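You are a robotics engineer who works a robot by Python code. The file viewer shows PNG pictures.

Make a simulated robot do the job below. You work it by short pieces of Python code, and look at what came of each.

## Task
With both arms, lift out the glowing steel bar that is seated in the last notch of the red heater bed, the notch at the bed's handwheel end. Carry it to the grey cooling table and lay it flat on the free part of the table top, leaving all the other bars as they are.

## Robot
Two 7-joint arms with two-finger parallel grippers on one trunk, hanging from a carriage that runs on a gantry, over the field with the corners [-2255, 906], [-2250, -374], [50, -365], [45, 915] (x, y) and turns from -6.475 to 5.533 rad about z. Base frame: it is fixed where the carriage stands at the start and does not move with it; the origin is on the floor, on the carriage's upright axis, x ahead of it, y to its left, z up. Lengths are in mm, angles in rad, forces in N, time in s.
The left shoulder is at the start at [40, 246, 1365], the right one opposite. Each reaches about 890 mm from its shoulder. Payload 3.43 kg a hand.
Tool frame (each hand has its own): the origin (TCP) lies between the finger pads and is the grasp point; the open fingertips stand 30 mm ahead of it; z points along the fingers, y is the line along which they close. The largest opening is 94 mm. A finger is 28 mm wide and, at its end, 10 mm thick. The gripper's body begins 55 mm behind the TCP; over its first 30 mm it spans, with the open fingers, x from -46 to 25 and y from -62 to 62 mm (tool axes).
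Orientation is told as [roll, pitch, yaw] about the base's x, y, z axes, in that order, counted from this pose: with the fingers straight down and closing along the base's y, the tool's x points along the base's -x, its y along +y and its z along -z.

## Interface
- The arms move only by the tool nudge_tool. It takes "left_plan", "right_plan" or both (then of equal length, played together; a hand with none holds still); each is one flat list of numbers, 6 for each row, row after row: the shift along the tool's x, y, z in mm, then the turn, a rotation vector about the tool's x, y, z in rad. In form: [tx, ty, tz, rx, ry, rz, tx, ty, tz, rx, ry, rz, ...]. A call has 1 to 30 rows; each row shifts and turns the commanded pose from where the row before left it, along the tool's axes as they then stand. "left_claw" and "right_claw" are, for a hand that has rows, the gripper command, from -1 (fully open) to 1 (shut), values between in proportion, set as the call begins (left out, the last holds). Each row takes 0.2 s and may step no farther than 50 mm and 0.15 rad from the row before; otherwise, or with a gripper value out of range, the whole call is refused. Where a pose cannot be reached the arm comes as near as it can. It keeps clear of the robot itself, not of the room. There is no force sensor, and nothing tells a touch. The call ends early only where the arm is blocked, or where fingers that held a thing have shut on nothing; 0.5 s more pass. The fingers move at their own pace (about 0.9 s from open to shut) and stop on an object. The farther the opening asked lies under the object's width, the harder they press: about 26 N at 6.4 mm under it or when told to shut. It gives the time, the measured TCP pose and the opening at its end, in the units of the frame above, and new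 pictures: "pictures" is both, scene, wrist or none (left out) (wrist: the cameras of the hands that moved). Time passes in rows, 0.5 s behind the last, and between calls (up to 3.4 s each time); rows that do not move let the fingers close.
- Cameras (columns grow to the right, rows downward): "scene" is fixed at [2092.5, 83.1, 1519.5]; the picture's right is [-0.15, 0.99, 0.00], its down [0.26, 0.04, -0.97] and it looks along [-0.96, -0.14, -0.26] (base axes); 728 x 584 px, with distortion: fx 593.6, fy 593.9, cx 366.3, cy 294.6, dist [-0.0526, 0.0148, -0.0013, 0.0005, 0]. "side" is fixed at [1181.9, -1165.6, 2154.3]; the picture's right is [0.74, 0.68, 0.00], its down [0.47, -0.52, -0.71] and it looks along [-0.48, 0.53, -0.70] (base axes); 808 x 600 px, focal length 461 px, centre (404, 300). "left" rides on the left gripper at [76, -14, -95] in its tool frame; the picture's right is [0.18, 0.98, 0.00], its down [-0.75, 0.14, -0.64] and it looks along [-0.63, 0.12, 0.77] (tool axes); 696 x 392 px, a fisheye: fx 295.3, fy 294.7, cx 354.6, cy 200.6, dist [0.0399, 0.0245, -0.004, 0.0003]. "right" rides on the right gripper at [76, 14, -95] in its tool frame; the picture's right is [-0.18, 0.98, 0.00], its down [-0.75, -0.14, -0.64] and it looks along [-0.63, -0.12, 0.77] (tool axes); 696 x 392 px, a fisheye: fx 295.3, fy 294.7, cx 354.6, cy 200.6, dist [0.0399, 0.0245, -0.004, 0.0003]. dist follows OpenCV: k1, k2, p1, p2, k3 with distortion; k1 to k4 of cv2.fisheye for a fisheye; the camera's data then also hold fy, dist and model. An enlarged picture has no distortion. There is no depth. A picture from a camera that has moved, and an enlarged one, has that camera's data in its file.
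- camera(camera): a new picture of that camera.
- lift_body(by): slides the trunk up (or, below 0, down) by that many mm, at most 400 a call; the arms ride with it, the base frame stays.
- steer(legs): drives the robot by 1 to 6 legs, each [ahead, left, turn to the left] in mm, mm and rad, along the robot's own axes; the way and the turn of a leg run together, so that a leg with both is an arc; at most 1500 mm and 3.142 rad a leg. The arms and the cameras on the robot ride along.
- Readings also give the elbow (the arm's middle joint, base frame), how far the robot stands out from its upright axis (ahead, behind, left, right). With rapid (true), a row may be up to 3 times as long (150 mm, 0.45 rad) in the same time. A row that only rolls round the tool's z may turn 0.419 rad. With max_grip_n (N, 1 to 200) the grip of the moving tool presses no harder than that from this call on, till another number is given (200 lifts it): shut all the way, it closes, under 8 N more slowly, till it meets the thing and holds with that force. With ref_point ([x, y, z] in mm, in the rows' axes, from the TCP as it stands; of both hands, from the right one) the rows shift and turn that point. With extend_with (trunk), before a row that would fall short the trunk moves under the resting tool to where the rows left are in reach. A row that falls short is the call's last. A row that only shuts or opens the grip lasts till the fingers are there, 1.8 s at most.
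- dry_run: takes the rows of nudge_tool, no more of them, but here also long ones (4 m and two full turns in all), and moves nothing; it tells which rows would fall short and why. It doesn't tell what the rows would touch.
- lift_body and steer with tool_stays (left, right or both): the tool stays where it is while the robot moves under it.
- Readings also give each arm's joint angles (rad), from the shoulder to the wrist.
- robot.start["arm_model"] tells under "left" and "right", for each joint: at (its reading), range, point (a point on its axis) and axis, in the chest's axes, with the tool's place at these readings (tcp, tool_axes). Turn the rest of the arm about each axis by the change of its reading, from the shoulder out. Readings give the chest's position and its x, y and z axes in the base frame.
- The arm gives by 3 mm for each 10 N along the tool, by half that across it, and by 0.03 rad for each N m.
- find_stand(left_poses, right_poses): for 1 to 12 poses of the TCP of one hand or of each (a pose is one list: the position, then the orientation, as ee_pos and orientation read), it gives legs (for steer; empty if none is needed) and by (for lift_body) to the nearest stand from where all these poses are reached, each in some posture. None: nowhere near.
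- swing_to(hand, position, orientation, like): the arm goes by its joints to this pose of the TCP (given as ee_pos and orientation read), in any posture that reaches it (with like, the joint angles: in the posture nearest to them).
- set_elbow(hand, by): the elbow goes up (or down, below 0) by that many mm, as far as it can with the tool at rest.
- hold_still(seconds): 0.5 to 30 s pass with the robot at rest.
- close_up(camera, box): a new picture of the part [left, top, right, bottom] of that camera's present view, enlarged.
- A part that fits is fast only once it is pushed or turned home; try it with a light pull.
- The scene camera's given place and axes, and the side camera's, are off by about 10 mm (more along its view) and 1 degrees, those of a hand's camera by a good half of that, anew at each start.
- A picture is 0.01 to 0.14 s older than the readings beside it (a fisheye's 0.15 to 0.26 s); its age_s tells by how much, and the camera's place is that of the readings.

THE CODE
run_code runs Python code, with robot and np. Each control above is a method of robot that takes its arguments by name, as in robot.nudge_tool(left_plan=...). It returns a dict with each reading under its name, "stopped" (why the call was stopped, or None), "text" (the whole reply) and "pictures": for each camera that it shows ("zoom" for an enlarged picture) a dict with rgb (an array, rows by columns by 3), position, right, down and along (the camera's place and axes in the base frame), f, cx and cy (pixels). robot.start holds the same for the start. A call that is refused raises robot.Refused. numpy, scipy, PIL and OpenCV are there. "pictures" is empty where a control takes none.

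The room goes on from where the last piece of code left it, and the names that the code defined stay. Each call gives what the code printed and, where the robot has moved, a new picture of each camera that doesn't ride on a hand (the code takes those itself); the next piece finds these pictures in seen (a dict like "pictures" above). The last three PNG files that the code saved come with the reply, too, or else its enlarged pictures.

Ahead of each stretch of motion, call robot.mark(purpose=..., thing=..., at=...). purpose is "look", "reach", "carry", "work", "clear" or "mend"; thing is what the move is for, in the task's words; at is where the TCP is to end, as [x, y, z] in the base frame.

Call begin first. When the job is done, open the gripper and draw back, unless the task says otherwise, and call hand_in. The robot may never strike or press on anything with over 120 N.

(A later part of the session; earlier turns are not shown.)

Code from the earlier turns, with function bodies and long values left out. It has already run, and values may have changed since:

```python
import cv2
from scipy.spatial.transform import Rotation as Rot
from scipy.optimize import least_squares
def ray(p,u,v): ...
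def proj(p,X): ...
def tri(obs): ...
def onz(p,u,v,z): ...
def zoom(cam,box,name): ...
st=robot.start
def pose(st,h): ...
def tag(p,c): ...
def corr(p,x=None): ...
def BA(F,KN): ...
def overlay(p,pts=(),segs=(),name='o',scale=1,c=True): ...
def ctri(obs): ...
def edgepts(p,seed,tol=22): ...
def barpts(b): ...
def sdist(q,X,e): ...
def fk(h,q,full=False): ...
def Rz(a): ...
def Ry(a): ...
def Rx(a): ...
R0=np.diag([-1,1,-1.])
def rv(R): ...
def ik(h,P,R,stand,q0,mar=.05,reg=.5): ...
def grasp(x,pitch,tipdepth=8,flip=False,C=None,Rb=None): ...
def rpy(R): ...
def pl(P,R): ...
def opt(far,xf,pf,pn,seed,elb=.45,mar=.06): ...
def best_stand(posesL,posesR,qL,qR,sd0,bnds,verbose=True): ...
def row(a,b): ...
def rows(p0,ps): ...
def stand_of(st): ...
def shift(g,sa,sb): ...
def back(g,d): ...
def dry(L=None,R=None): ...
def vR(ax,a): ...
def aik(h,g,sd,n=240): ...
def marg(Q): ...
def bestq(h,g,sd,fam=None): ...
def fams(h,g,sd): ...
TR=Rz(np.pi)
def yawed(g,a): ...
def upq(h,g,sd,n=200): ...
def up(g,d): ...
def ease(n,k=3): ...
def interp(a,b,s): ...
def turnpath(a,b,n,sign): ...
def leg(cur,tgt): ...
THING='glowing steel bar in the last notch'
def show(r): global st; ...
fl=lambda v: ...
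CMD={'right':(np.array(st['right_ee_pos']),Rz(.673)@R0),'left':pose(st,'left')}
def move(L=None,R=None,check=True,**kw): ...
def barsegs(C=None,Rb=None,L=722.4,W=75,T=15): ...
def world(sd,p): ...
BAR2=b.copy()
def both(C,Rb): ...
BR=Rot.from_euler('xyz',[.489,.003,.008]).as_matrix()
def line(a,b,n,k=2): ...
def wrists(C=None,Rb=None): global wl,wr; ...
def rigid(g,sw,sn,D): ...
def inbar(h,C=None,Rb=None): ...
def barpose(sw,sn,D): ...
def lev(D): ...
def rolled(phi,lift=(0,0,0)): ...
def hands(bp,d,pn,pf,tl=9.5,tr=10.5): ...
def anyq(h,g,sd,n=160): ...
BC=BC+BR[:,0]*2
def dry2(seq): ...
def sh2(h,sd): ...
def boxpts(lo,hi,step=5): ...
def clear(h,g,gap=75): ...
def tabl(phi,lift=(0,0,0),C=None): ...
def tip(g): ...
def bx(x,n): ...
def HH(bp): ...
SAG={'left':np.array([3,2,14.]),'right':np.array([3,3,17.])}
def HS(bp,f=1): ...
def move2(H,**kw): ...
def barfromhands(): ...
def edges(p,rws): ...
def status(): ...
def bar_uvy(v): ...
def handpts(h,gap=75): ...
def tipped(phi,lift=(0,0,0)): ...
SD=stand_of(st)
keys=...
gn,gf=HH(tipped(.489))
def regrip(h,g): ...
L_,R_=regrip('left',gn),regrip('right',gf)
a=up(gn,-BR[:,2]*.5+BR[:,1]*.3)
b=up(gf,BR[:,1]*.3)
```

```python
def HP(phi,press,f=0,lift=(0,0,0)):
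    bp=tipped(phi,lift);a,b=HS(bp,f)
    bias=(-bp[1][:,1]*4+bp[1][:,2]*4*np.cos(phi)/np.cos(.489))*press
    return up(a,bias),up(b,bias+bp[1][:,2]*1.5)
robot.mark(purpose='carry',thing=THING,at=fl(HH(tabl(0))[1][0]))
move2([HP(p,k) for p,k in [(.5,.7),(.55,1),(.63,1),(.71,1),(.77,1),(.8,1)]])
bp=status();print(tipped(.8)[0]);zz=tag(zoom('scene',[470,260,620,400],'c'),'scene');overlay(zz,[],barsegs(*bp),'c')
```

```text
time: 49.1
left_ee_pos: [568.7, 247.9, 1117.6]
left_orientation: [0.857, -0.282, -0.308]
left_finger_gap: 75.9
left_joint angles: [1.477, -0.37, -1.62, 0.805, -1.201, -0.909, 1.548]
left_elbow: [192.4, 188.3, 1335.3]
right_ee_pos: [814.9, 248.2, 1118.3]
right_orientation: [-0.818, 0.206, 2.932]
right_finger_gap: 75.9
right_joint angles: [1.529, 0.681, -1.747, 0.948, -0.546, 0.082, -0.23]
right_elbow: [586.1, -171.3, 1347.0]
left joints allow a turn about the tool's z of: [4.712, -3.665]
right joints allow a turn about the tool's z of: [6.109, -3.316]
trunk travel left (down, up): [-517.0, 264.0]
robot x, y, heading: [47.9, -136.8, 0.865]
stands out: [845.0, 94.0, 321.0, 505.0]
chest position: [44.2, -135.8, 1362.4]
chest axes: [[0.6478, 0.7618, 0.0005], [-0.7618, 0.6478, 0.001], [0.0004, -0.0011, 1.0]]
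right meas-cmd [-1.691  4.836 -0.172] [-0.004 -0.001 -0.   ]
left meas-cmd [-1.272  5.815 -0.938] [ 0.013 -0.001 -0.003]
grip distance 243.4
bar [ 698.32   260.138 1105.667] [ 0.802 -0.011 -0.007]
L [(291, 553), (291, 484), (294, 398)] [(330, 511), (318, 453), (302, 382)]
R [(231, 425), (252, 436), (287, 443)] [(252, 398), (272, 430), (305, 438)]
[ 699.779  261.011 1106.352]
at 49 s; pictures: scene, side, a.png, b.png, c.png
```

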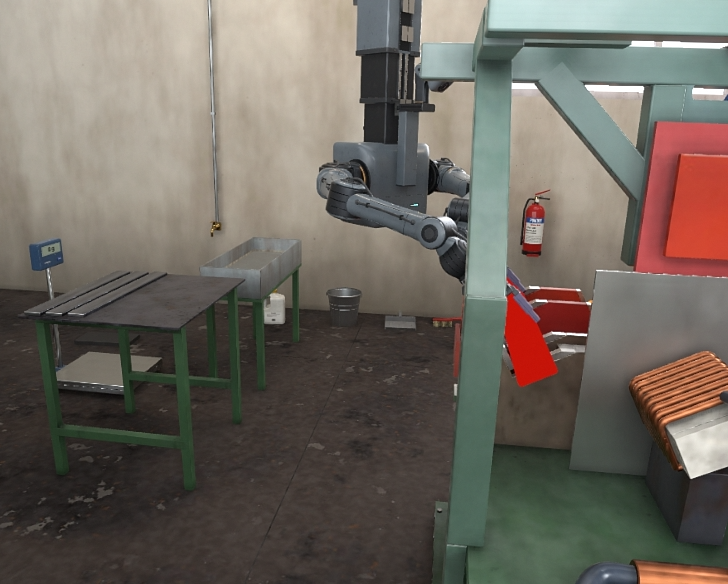

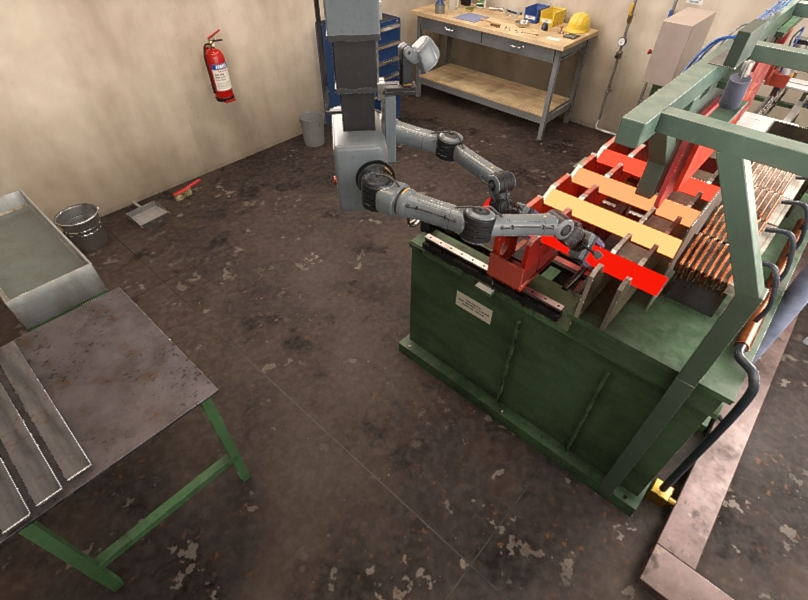

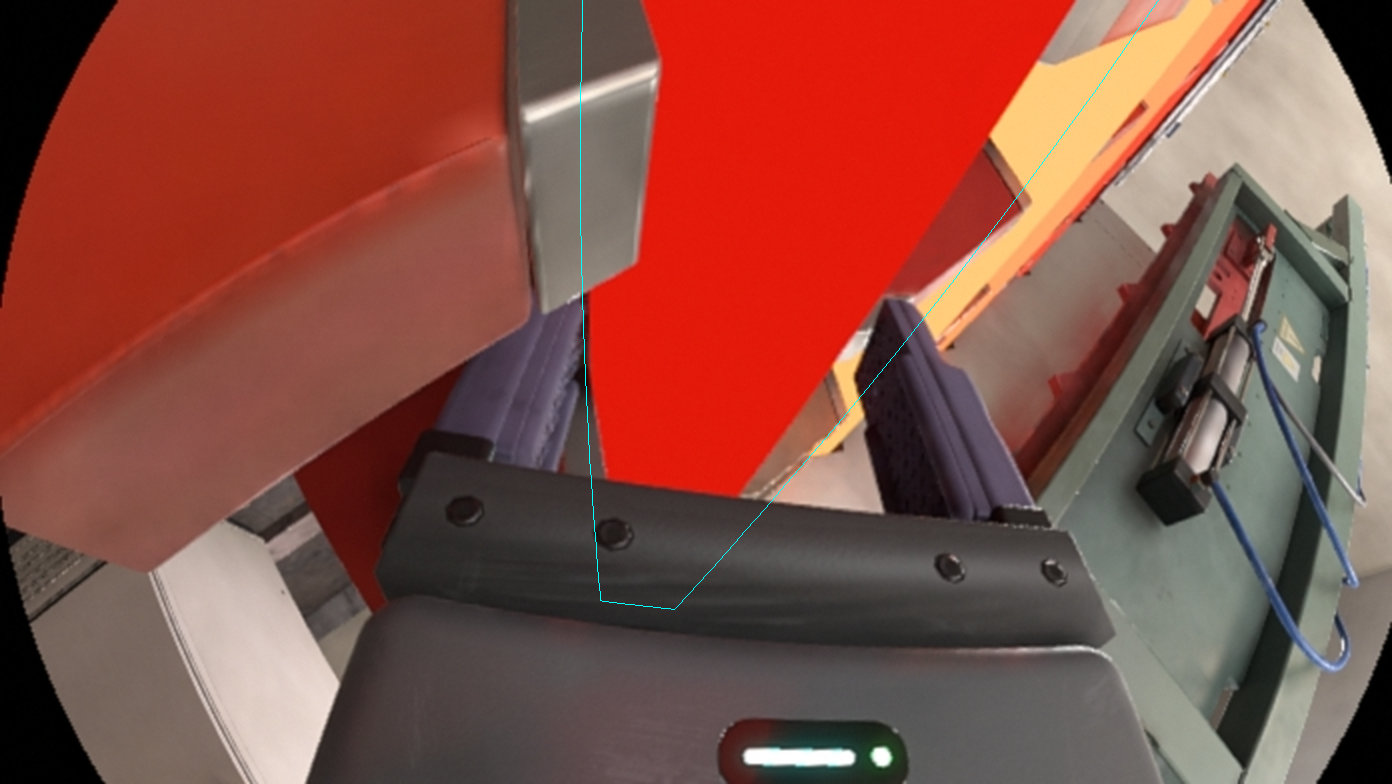

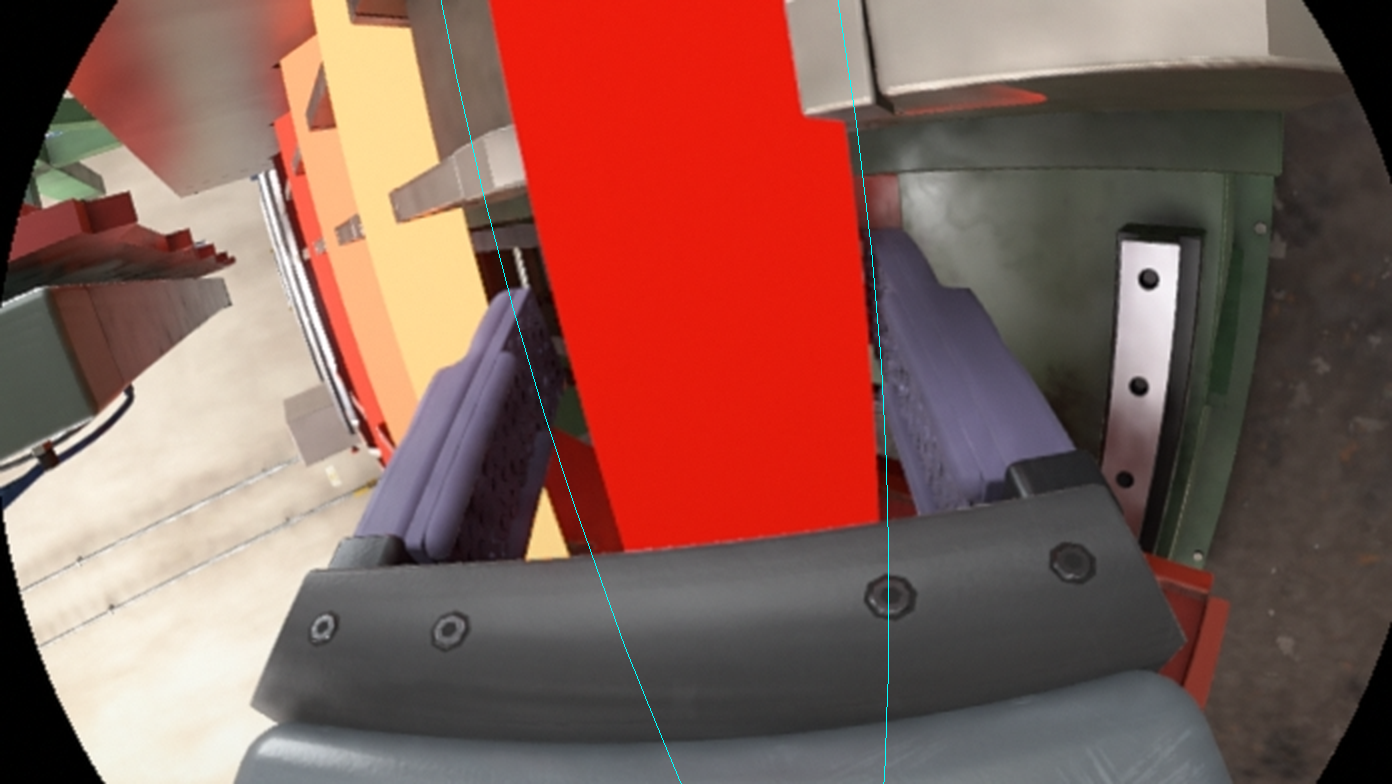

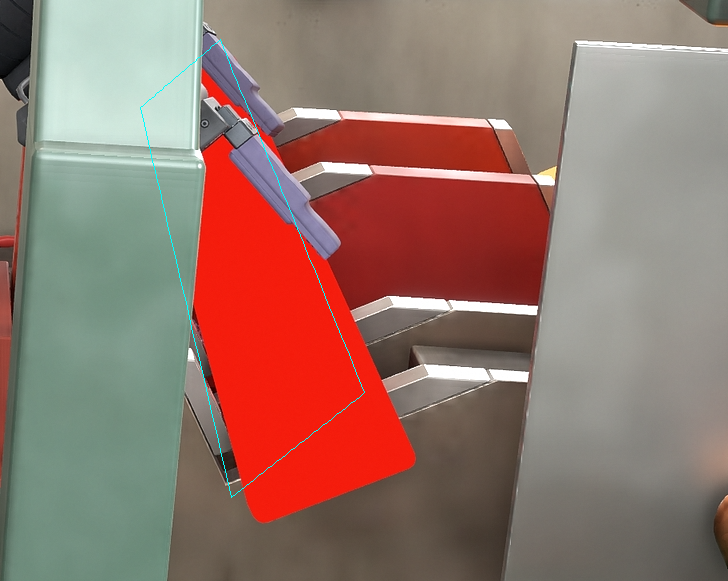

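```python
HINGE=BC+BR@[0,37.5,-7.5]
def corner(beta):  # lower near edge of the bar when hinged down to the roll beta
    return HINGE+BR@Rx(beta-.489)@[0,-75,0]
def fork(h,K,ph,s,e,gap,xt,p,Rb0=None):
    Rb=(BR@Rx(-.489) if Rb0 is None else Rb0)@Rx(ph)
    R=Rb@Ry(-p)@R0@(Rz(np.pi) if h=='right' else np.eye(3))
    t=K+Rb@[xt,gap/2-2.2-e,-s]
    return t-R[:,2]*30,R
print(HINGE,corner(.489),corner(0))
stages=[(.489,.95,25,4),(.489,1.1,38,3),(.35,1.22,44,0),(.18,1.38,51,0),(0,1.55,57,0)]
for xt,p in [(-112,.42),(-116,.42),(-116,.36),(-122,.36),(-122,.3),(-130,.3),(-135,.24)]:
    print(xt,p,[list(clear('left',fork('left',corner(b),ph,s,e,94,xt,p),94).values()) for b,ph,s,e in stages],
      list(clear('left',up(fork('left',corner(0),1.55,57,0,94,xt,p),[0,0,-12]),60).values()))
print([list(clear('right',fork('right',corner(b),ph,s,e,94,130,.3),94).values()) for b,ph,s,e in stages])
```

```text
[ 699.446  303.675 1109.064] [ 699.87   237.466 1073.833] [ 700.046  228.678 1109.064]
-112 0.42 [[7, 11, 5, 18], [8, 11, 1, 6], [8, 11, 1, 11], [8, 11, 3, 11], [8, 11, 8, 13]] [9, 11, 1, 5]
-116 0.42 [[11, 7, 8, 19], [12, 7, 5, 7], [12, 7, 5, 9], [12, 7, 6, 9], [12, 7, 10, 11]] [12, 7, 5, 3]
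-116 0.36 [[11, 16, 6, 22], [11, 12, 0, 9], [11, 14, 1, 13], [11, 14, 3, 15], [11, 14, 8, 16]] [12, 13, 0, 7]
-122 0.36 [[17, 10, 11, 22], [17, 8, 5, 9], [17, 8, 5, 10], [17, 8, 6, 11], [17, 8, 10, 12]] [18, 8, 5, 5]
-122 0.3 [[17, 18, 9, 25], [17, 12, 1, 11], [17, 14, 2, 15], [17, 15, 4, 17], [17, 15, 8, 18]] [17, 13, 0, 9]
-130 0.3 [[23, 10, 15, 23], [23, 7, 6, 10], [23, 7, 7, 11], [23, 7, 8, 11], [23, 7, 11, 12]] [23, 7, 6, 5]
-135 0.24 [[24, 13, 17, 27], [24, 9, 5, 12], [24, 9, 7, 14], [24, 9, 8, 14], [24, 9, 10, 15]] [24, 9, 4, 7]
[[19, 99, 27, 99], [19, 99, 11, 32], [19, 99, 13, 34], [19, 99, 13, 35], [19, 99, 12, 34]]
at 49 s; pictures: none, as the robot has not moved
```

```python
SD=stand_of(st)
def invfork(h,gap=75.9):
    P,R=pose(st,h);t=P+R[:,2]*30;Rb=BR@Rx(.8-.489);v=Rb.T@(t-corner(.489));return 'xt',v[0].round(1),'e',(gap/2-2.2-v[1]).round(1),'s',-v[2].round(1)
print(invfork('left'),invfork('right'))
def FH(K,ph,s,e,gap,Rb0=None):return fork('left',K,ph,s,e,gap,XL,PLf,Rb0),fork('right',K,ph,s,e,gap,XR,PRf,Rb0)
for XL,PLf,XR,PRf in [(-130,.3,137,.3),(-135,.24,137,.24),(-123,.36,135,.3)]:
    H=[FH(corner(b),ph,s,e,94) for b,ph,s,e in stages]
    K1=corner(0)+[0,0,100]
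    H+=[FH(K1,1.62,57,0,19.4)]
    for sdt in [(-220,-362,-1.57,1120)]:
        KT=np.array([-322,-1060,771.5+45])
        car=shift((KT+[0,60,110],TR),sdt,SD)
        H2=H+[FH(k[0],1.62,57,0,19.4,k[1]) for k in [interp((K1,BR@Rx(-.489)),car,s) for s in (.33,.66,1)]]
        k=shift((KT,TR),sdt,SD);H2+=[FH(k[0],1.05,57,0,19.4,k[1])]
        k=shift((KT+[0,120,30],TR),sdt,SD);H2+=[FH(k[0],1.05,57,0,19.4,k[1])]
        print(XL,PLf,dry2(H2)[:400]);print([round(float(anyq('left',h[0],SD)[0]),2) for h in H2],[round(float(bestq('right',h[1],SD)[0]),2) for h in H2])
```

```text
('xt', np.float64(-118.9), 'e', np.float64(-3.7), 's', np.float64(5.4)) ('xt', np.float64(123.9), 'e', np.float64(-3.1), 's', np.float64(4.5))
-130 0.3 every row is in reach
[0.15, 0.14, 0.13, 0.1, 0.06, 0.1, 0.39, 0.28, 0.84, 0.81, 0.69] [0.56, 0.56, 0.59, 0.6, 0.59, 0.7, 1.07, 0.89, 0.61, 0.95, 0.65]
-135 0.24 every row is in reach
[0.12, 0.11, 0.09, 0.06, 0.03, 0.06, 0.33, 0.38, 0.8, 0.79, 0.68] [0.5, 0.49, 0.52, 0.54, 0.53, 0.64, 1.05, 0.89, 0.69, 1.0, 0.63]
-123 0.36 every row is in reach
[0.18, 0.17, 0.15, 0.12, 0.08, 0.12, 0.41, 0.28, 0.85, 0.82, 0.69] [0.57, 0.57, 0.6, 0.61, 0.61, 0.71, 1.08, 0.89, 0.61, 0.94, 0.65]
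at 49 s; pictures: scene, side
```

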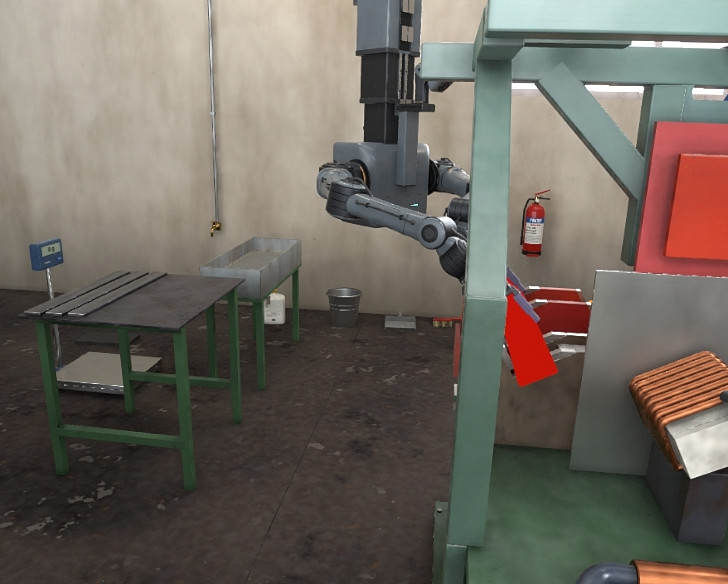

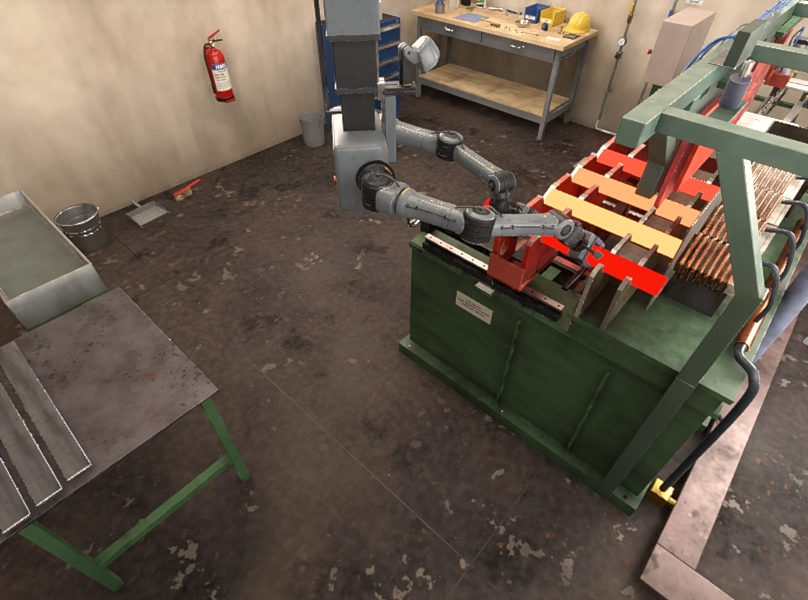

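```python
XL,PLf,XR,PRf=-130,.3,137,.3
def lin2(A,B,ss):return [(interp(A[0],B[0],s),interp(A[1],B[1],s)) for s in ss]
A=(CMD['left'],CMD['right']);B=HP(.8,0);C_=FH(corner(.489),1.1,38,3,94)
H=lin2(A,B,(.4,.8,1))+lin2(B,C_,ease(6,2))
print([min(clear('left',h[0],94).values()) for h in H],[min(clear('right',h[1],94).values()) for h in H])
robot.mark(purpose='mend',thing=THING,at=fl(C_[1][0]))
move2(H,left_claw=-1,right_claw=-1)
def invfork(h,K,ph):
    P,R=pose(st,h);t=P+R[:,2]*30;Rb=BR@Rx(ph-.489);v=Rb.T@(t-K);return h,'xt %.1f e %.1f s %.1f'%(v[0],st[h+'_finger_gap']/2-2.2-v[1],-v[2]),clear(h,(P,R),st[h+'_finger_gap'])
for h in CMD:print(invfork(h,corner(.489),1.1))
wrists();zz=tag(zoom('side',[470,175,620,287],'c'),'side')
```

```text
[13, 13, 13, 14, 13, 10, 7, 7, 6] [23, 23, 23, 22, 20, 18, 15, 13, 12]
time: 51.3
left_ee_pos: [561.6, 264.8, 1104.5]
left_orientation: [1.119, -0.134, -0.261]
left_finger_gap: 93.9
left_joint angles: [1.309, -0.41, -1.529, 0.695, -1.005, -1.363, 1.21]
left_elbow: [196.2, 168.8, 1286.7]
right_ee_pos: [827.9, 267.4, 1107.2]
right_orientation: [-1.122, 0.137, 2.88]
right_finger_gap: 94.1
right_joint angles: [1.344, 0.695, -1.635, 0.899, -0.176, 0.148, -0.23]
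right_elbow: [582.0, -182.9, 1300.3]
left joints allow a turn about the tool's z of: [4.189, -3.665]
right joints allow a turn about the tool's z of: [5.934, -3.491]
trunk travel left (down, up): [-517.0, 264.0]
robot x, y, heading: [47.9, -136.8, 0.865]
stands out: [864.0, 94.0, 322.0, 506.0]
chest position: [44.3, -136.3, 1364.1]
chest axes: [[0.6479, 0.7618, 0.0], [-0.7618, 0.6479, -0.0001], [0.0, 0.0, 1.0]]
right meas-cmd [0.02  1.625 0.735] [ 0.003 -0.006 -0.   ]
left meas-cmd [ 0.71   1.161 -2.766] [ 0.001 -0.003  0.   ]
('right', 'xt 137.1 e 1.5 s 39.1', {'finger': 12, 'body': 26, 'camera': 12, 'wrist': 30})
('left', 'xt -129.2 e 4.8 s 40.3', {'finger': 24, 'body': 7, 'camera': 5, 'wrist': 8})
at 51 s; pictures: scene, side, a.png, b.png, c.png
```

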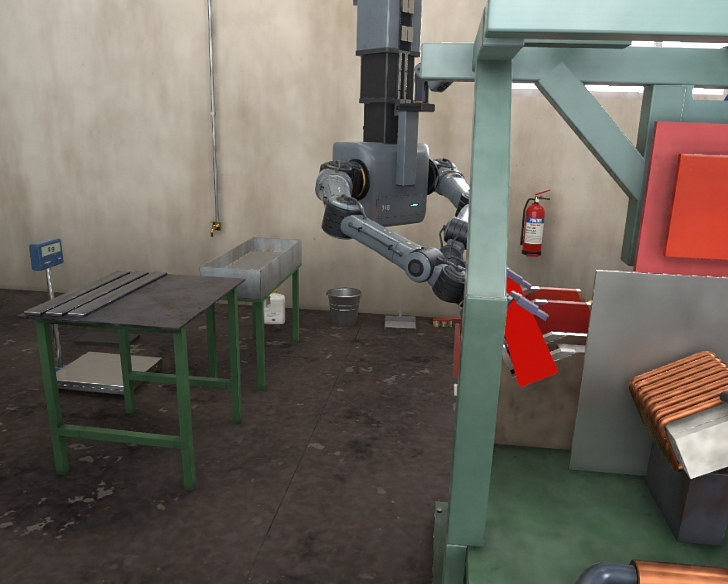

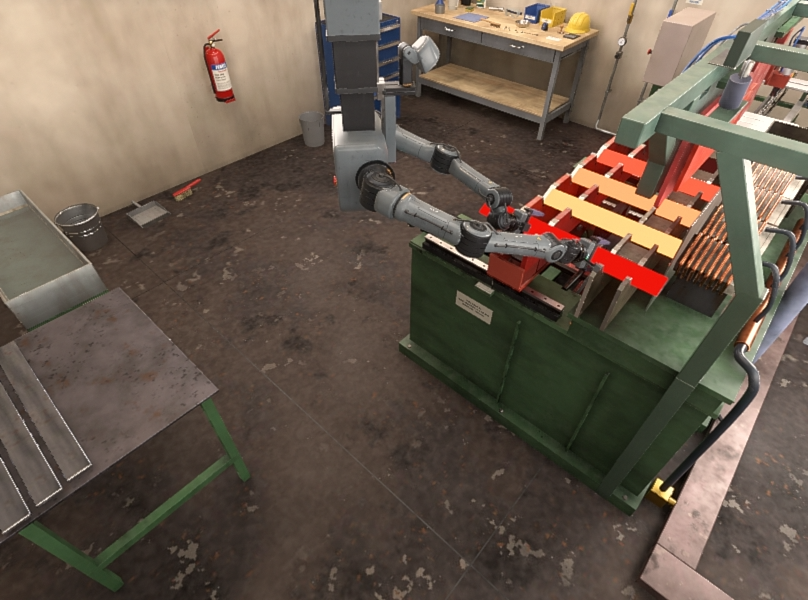

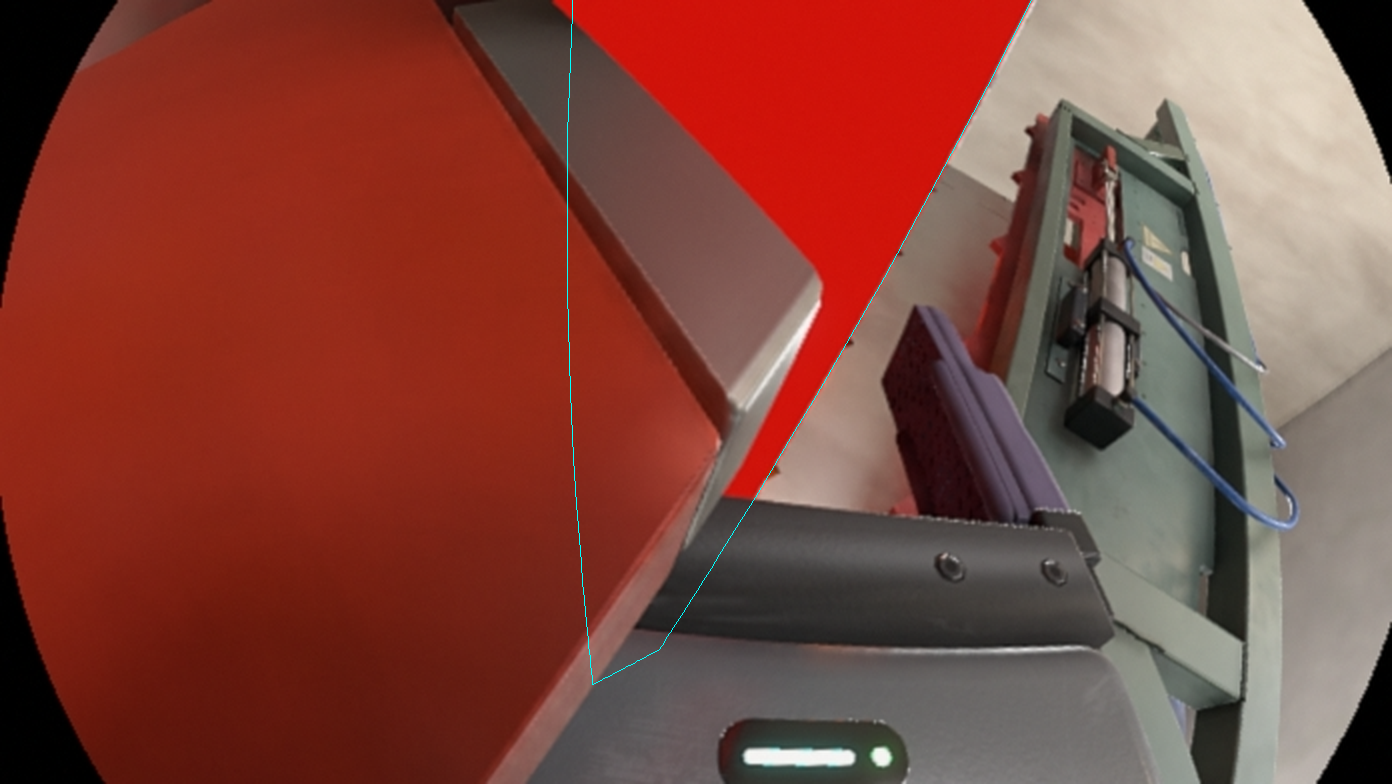

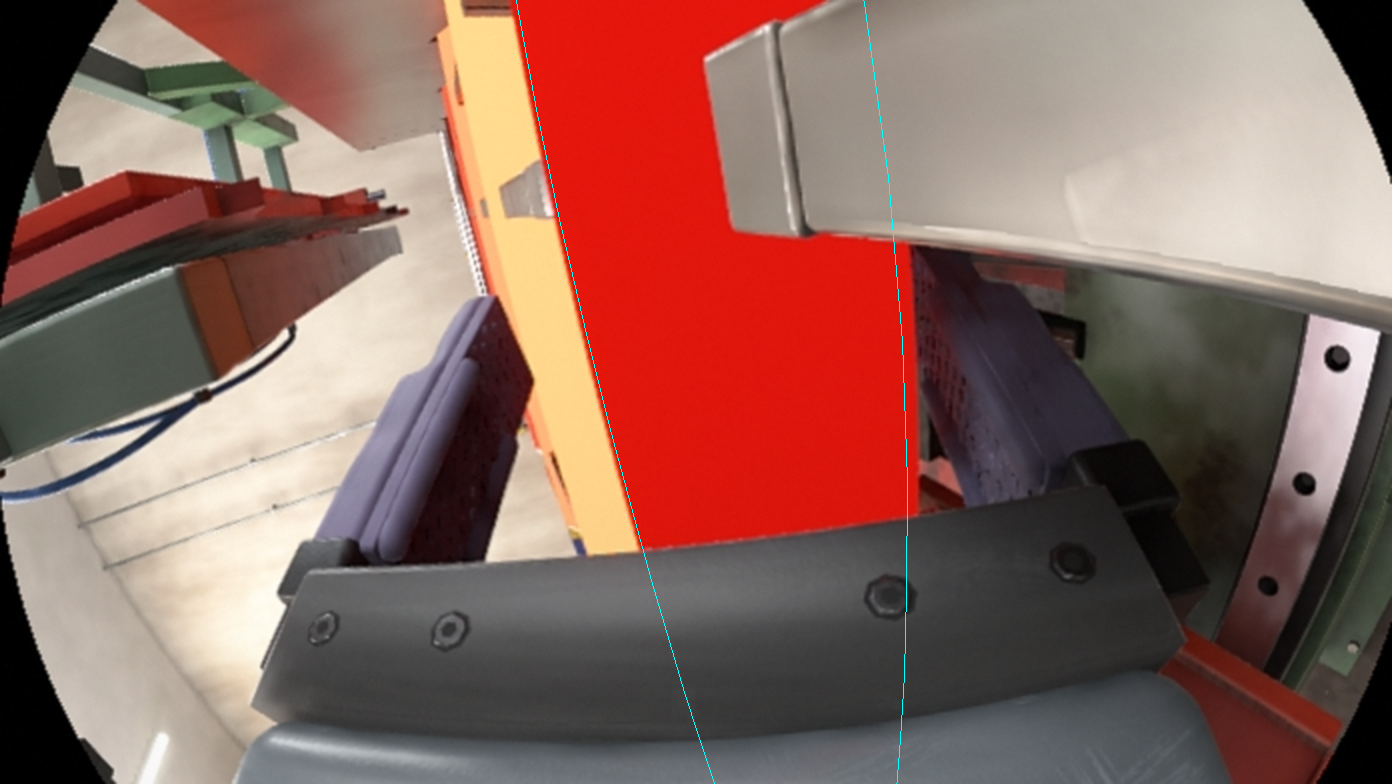

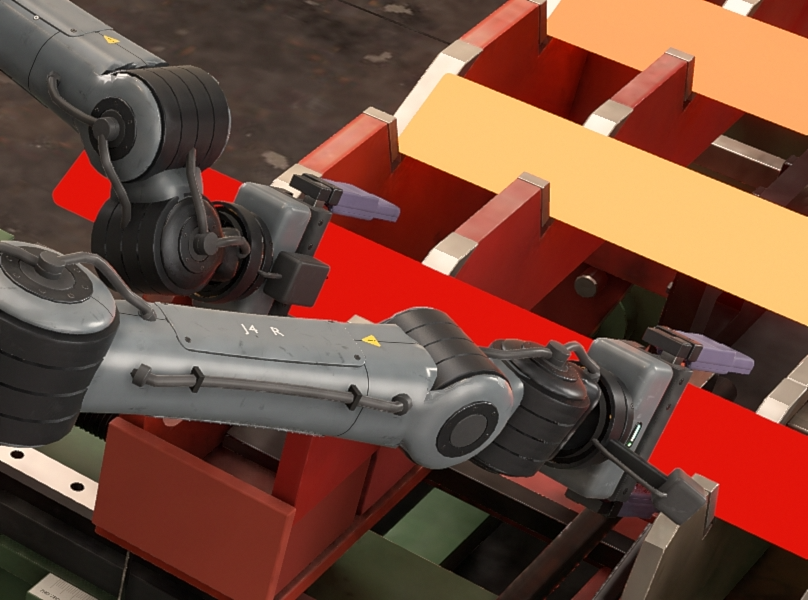

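```python
CMD['left']=up(CMD['left'],[.5,1,-2.5]);CMD['right']=up(CMD['right'],[0,1.2,.5])
def sagged(H,f):return up(H[0],SAG['left']*f),up(H[1],SAG['right']*f)
H=[sagged(FH(corner(.489),1.11,39,0,94),.1),sagged(FH(corner(.489),1.13,40,-1,94),.5)]
for t in ease(8,2):H.append(sagged(FH(corner(.489*(1-t)),1.13+.45*t,40+18*t,-1,94),.55))
robot.mark(purpose='carry',thing=THING,at=[-450,-1090,800])
move2(H)
for h in CMD:print(invfork(h,corner(0),1.57))
bpf=(HINGE+BR@Rx(-.489)@[0,-37.5,7.5],BR@Rx(-.489))
wrists(*bpf);zz=tag(zoom('scene',[450,250,610,400],'c'),'scene');overlay(zz,[],barsegs(*bpf),'c')
```

```text
time: 53.7
left_ee_pos: [558.0, 251.7, 1156.8]
left_orientation: [1.572, 0.007, -0.29]
left_finger_gap: 94.0
left_joint angles: [1.326, -0.407, -1.792, 0.81, -0.59, -1.681, 0.831]
left_elbow: [189.9, 169.2, 1287.5]
right_ee_pos: [826.3, 256.1, 1152.4]
right_orientation: [-1.574, -0.004, 2.846]
right_finger_gap: 94.2
right_joint angles: [1.127, 0.733, -1.422, 0.92, 0.283, 0.271, -0.164]
right_elbow: [577.7, -208.8, 1251.6]
left joints allow a turn about the tool's z of: [3.84, -3.316]
right joints allow a turn about the tool's z of: [5.585, -3.491]
trunk travel left (down, up): [-517.0, 264.0]
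robot x, y, heading: [47.9, -136.7, 0.865]
stands out: [837.0, 94.0, 322.0, 520.0]
chest position: [42.3, -136.6, 1363.4]
chest axes: [[0.6475, 0.762, -0.0038], [-0.762, 0.6475, 0.0001], [0.0026, 0.0028, 1.0]]
right meas-cmd [ -3.432  -4.17  -11.697] [-0.005 -0.    -0.004]
left meas-cmd [-4.742 -5.884 -6.448] [-0.006  0.003  0.002]
('right', 'xt 135.3 e 1.0 s 55.0', {'finger': 14, 'body': 28, 'camera': 12, 'wrist': 33})
('left', 'xt -133.2 e -2.6 s 52.8', {'finger': 20, 'body': 4, 'camera': 14, 'wrist': 14})
at 54 s; pictures: scene, side, a.png, b.png, c.png
```

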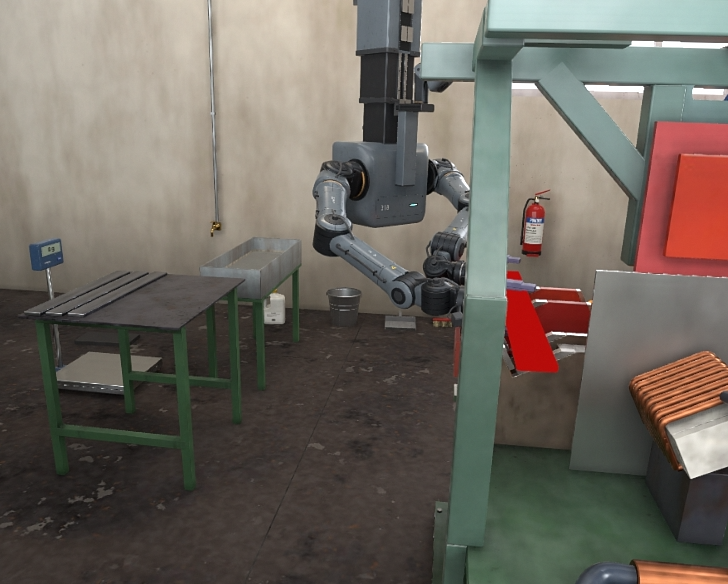

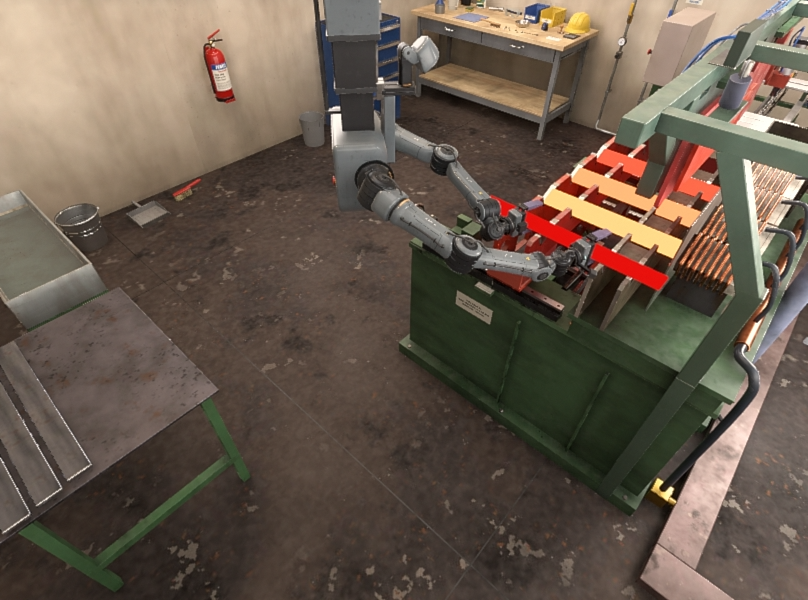

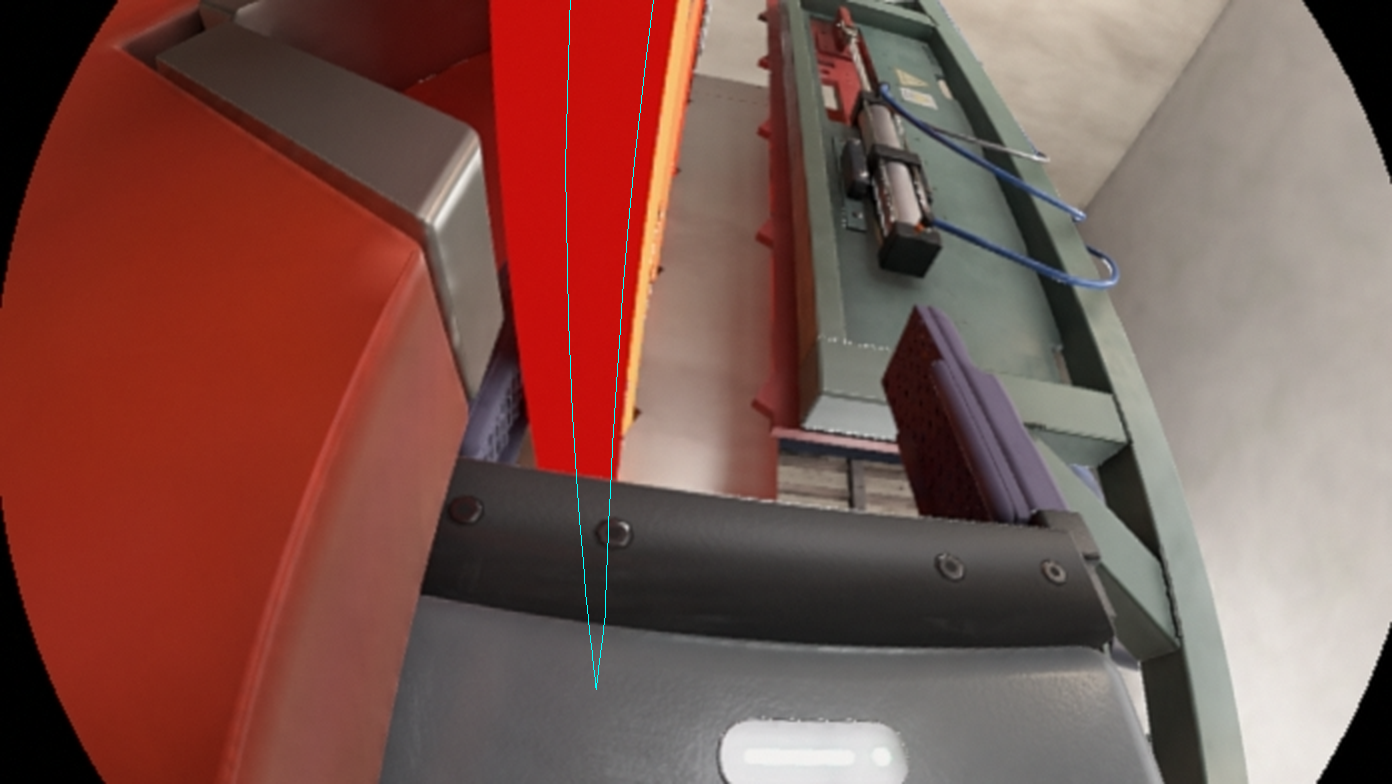

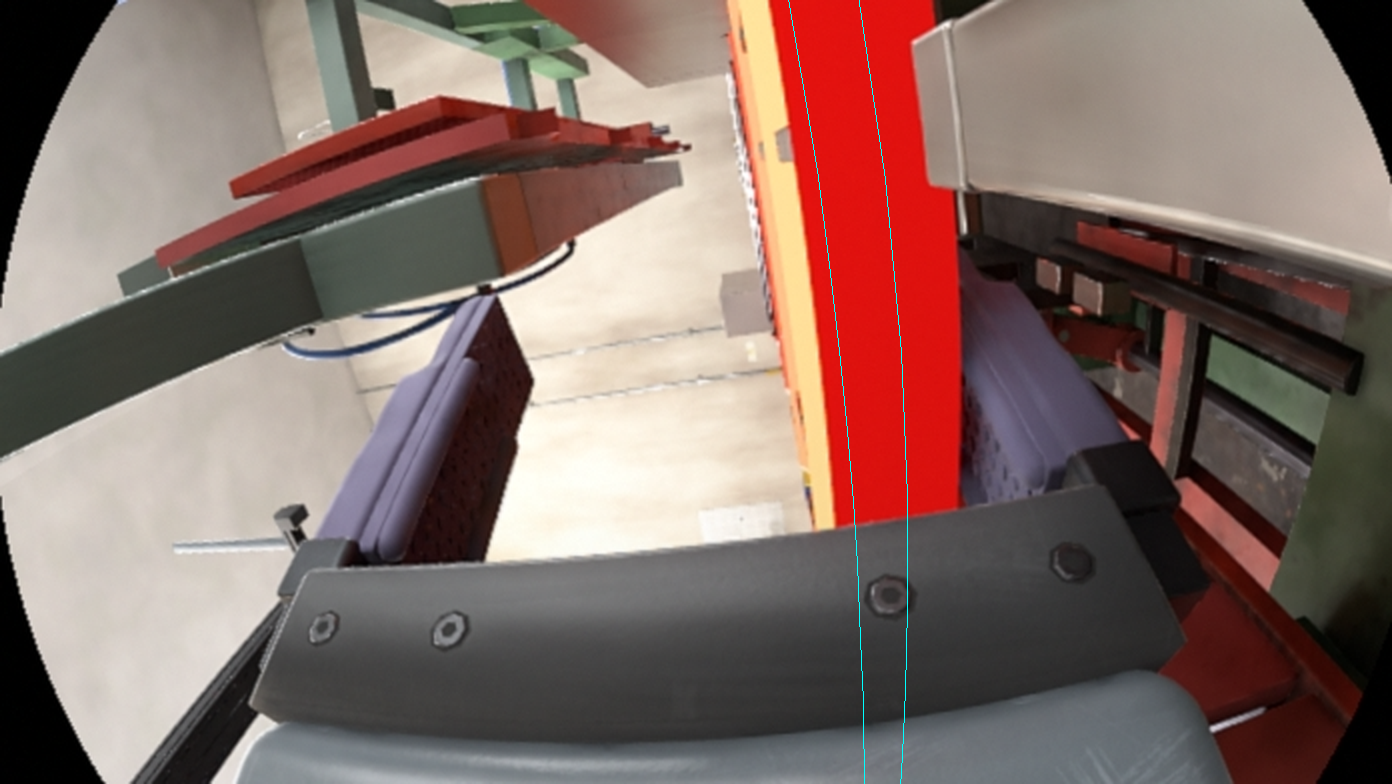

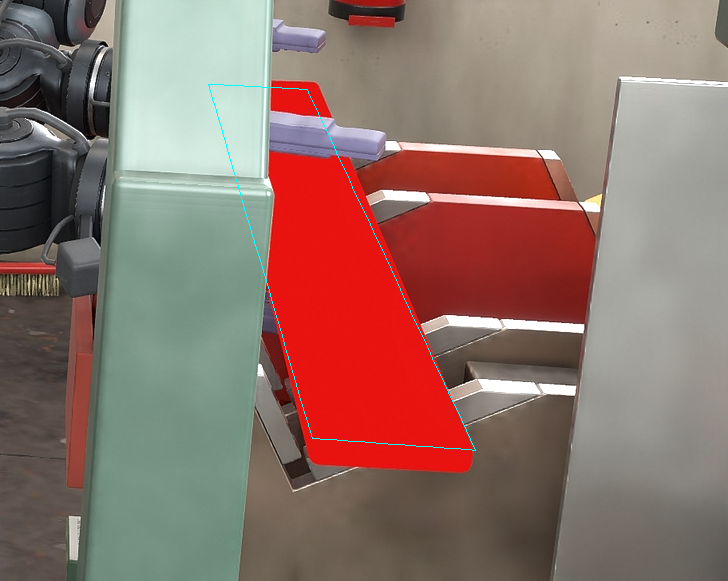

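```python
def fitbar(b0,boxes,free=(1,2,3,4,5),use_wrist=True):
    b=np.r_[b0[0],Rot.from_matrix(b0[1]).as_euler('xyz'),BAR2[6:]];En=[]
    ps=[tag(robot.close_up(camera=c,box=bx_)['pictures']['zoom'],c) for c,bx_ in boxes]+([wl,wr] if use_wrist else [])
    for p in ps:
        im=cv2.GaussianBlur(p['rgb'],(3,3),0).astype(int);m=((im[...,0]>110)&(im[...,1]<.17*im[...,0])&(im[...,2]<.17*im[...,0])).astype(np.uint8)
        cs,_=cv2.findContours(m,cv2.RETR_EXTERNAL,cv2.CHAIN_APPROX_NONE)
        e=np.concatenate([c[:,0] for c in cs if len(c)>60]).astype(float)
        e=e[(e[:,0]>2)&(e[:,1]>2)&(e[:,0]<m.shape[1]-3)&(e[:,1]<m.shape[0]-3)]
        En.append((corr(p),e[::4]))
    free=list(free)
    def mk(v):c=b.copy();c[free]=v;return c
    v=b[free]
    for fs,th in [(6,22),(3,10),(1.5,5)]:
        EE=[(q,e[np.abs(sdist(q,barpts(mk(v)),e)+1)<th]) for q,e in En]
        s=least_squares(lambda v:np.concatenate([sdist(q,barpts(mk(v)),e)+1 for q,e in EE if len(e)]),v,loss='cauchy',f_scale=fs,x_scale=np.array([1,1,1,.01,.003,.003])[free]);v=s.x
    print('fit',mk(v)[:6],[len(e) for q,e in EE],np.abs(s.fun).mean().round(2));c=mk(v)
    return (c[:3],Rot.from_euler('xyz',c[3:6]).as_matrix()),ps
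bp,ps=fitbar(bpf,[('scene',[450,250,610,400]),('side',[470,170,690,330])],free=range(6),use_wrist=False)
for h in CMD:
    v=inbar(h,*bp);print(h,v,'insertion',v[1]+37.5)
overlay(ps[0],[],barsegs(*bp),'a');overlay(ps[1],[],barsegs(*bp),'b')
```

```text
fit [ 700.668  270.174 1116.814    0.059    0.01    -0.004] [186, 276] 1.14
right [133.948  17.275  36.086] insertion 54.77534411432657
left [-134.524   12.018   38.026] insertion 49.517804000843896
at 54 s; pictures: a.png, b.png
```

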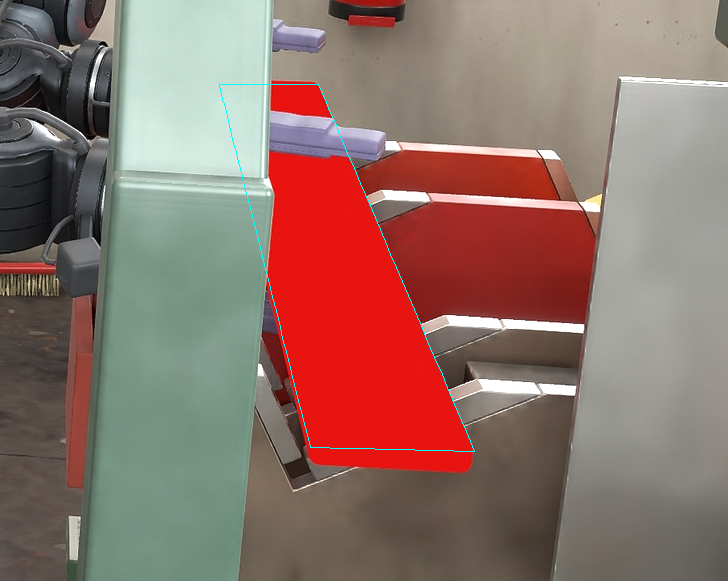

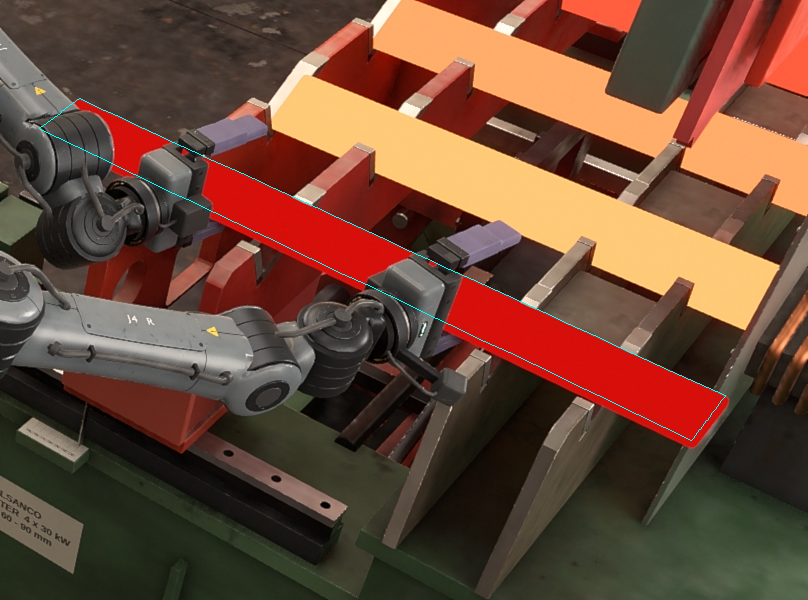

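```python
A=(CMD['left'],CMD['right']);B=(up(A[0],[4,11,-3]),up(A[1],[2,5.5,0]))
move2(lin2(A,B,(.3,.75,1)))
A=B;B=(up(A[0],[2,0,8]),up(A[1],[2,0,12]))
move2(lin2(A,B,(0,.3,.7,1,1,1,1)),left_claw=1,right_claw=1,max_grip_n=200)
print({h:clear(h,pose(st,h),st[h+'_finger_gap']) for h in CMD})
wrists()
z=(st['left_ee_pos'][2]+st['right_ee_pos'][2])/2
bp,ps=fitbar((np.array([700,268,z]),bpf[1]),[('scene',[450,240,610,390]),('side',[470,165,690,325])],free=range(6),use_wrist=False)
for h in CMD:
    v=inbar(h,*bp);print(h,v,'insertion',v[1]+37.5)
wrists(*bp);overlay(ps[0],[],barsegs(*bp),'c')
```

```text
time: 54.8
left_ee_pos: [560.9, 262.1, 1153.2]
left_orientation: [1.575, 0.01, -0.293]
left_finger_gap: 94.0
left_joint angles: [1.332, -0.412, -1.82, 0.773, -0.571, -1.644, 0.829]
left_elbow: [194.5, 167.3, 1287.2]
right_ee_pos: [826.9, 260.3, 1149.5]
right_orientation: [-1.575, -0.008, 2.846]
right_finger_gap: 94.2
right_joint angles: [1.129, 0.707, -1.417, 0.881, 0.281, 0.286, -0.164]
right_elbow: [569.4, -198.8, 1251.6]
left joints allow a turn about the tool's z of: [3.84, -3.316]
right joints allow a turn about the tool's z of: [6.283, -3.665]
trunk travel left (down, up): [-517.0, 264.0]
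robot x, y, heading: [47.9, -136.8, 0.865]
stands out: [842.0, 94.0, 322.0, 512.0]
chest position: [41.8, -136.7, 1363.3]
chest axes: [[0.6478, 0.7618, -0.0041], [-0.7618, 0.6478, 0.0005], [0.003, 0.0028, 1.0]]
right meas-cmd [ -4.832  -5.47  -14.597] [-0.003  0.003 -0.004]
left meas-cmd [-5.842 -6.484 -7.048] [-0.002  0.005 -0.001]
time: 57.3
left_ee_pos: [559.9, 264.5, 1163.0]
left_orientation: [1.561, 0.007, -0.293]
left_finger_gap: 20.6
left_joint angles: [1.351, -0.396, -1.784, 0.796, -0.586, -1.642, 0.815]
left_elbow: [197.4, 174.1, 1291.6]
right_ee_pos: [827.4, 261.3, 1160.7]
right_orientation: [-1.555, -0.005, 2.854]
right_finger_gap: 20.7
right_joint angles: [1.159, 0.721, -1.421, 0.901, 0.236, 0.278, -0.166]
right_elbow: [574.4, -198.4, 1257.4]
left joints allow a turn about the tool's z of: [3.84, -3.316]
right joints allow a turn about the tool's z of: [5.934, -3.665]
trunk travel left (down, up): [-517.0, 264.0]
robot x, y, heading: [47.9, -136.8, 0.865]
stands out: [843.0, 95.0, 323.0, 515.0]
chest position: [40.4, -138.6, 1363.8]
chest axes: [[0.6478, 0.7618, -0.0058], [-0.7618, 0.6478, 0.0019], [0.0052, 0.0031, 1.0]]
right meas-cmd [ -6.332  -4.47  -15.397] [-0.023  0.006  0.005]
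left meas-cmd [-8.842 -4.084 -5.248] [-0.017  0.006 -0.001]
{'right': {'finger': 34, 'body': 27, 'camera': 16, 'wrist': 36}, 'left': {'finger': 28, 'body': 5, 'camera': 19, 'wrist': 16}}
fit [ 703.849  270.071 1161.14     0.014    0.013   -0.01 ] [193, 291] 1.13
right [131.858  21.285   0.454] insertion 58.78465865789711
left [-135.514   21.831   -0.452] insertion 59.330573909225265
at 57 s; pictures: scene, side, a.png, b.png, c.png
```

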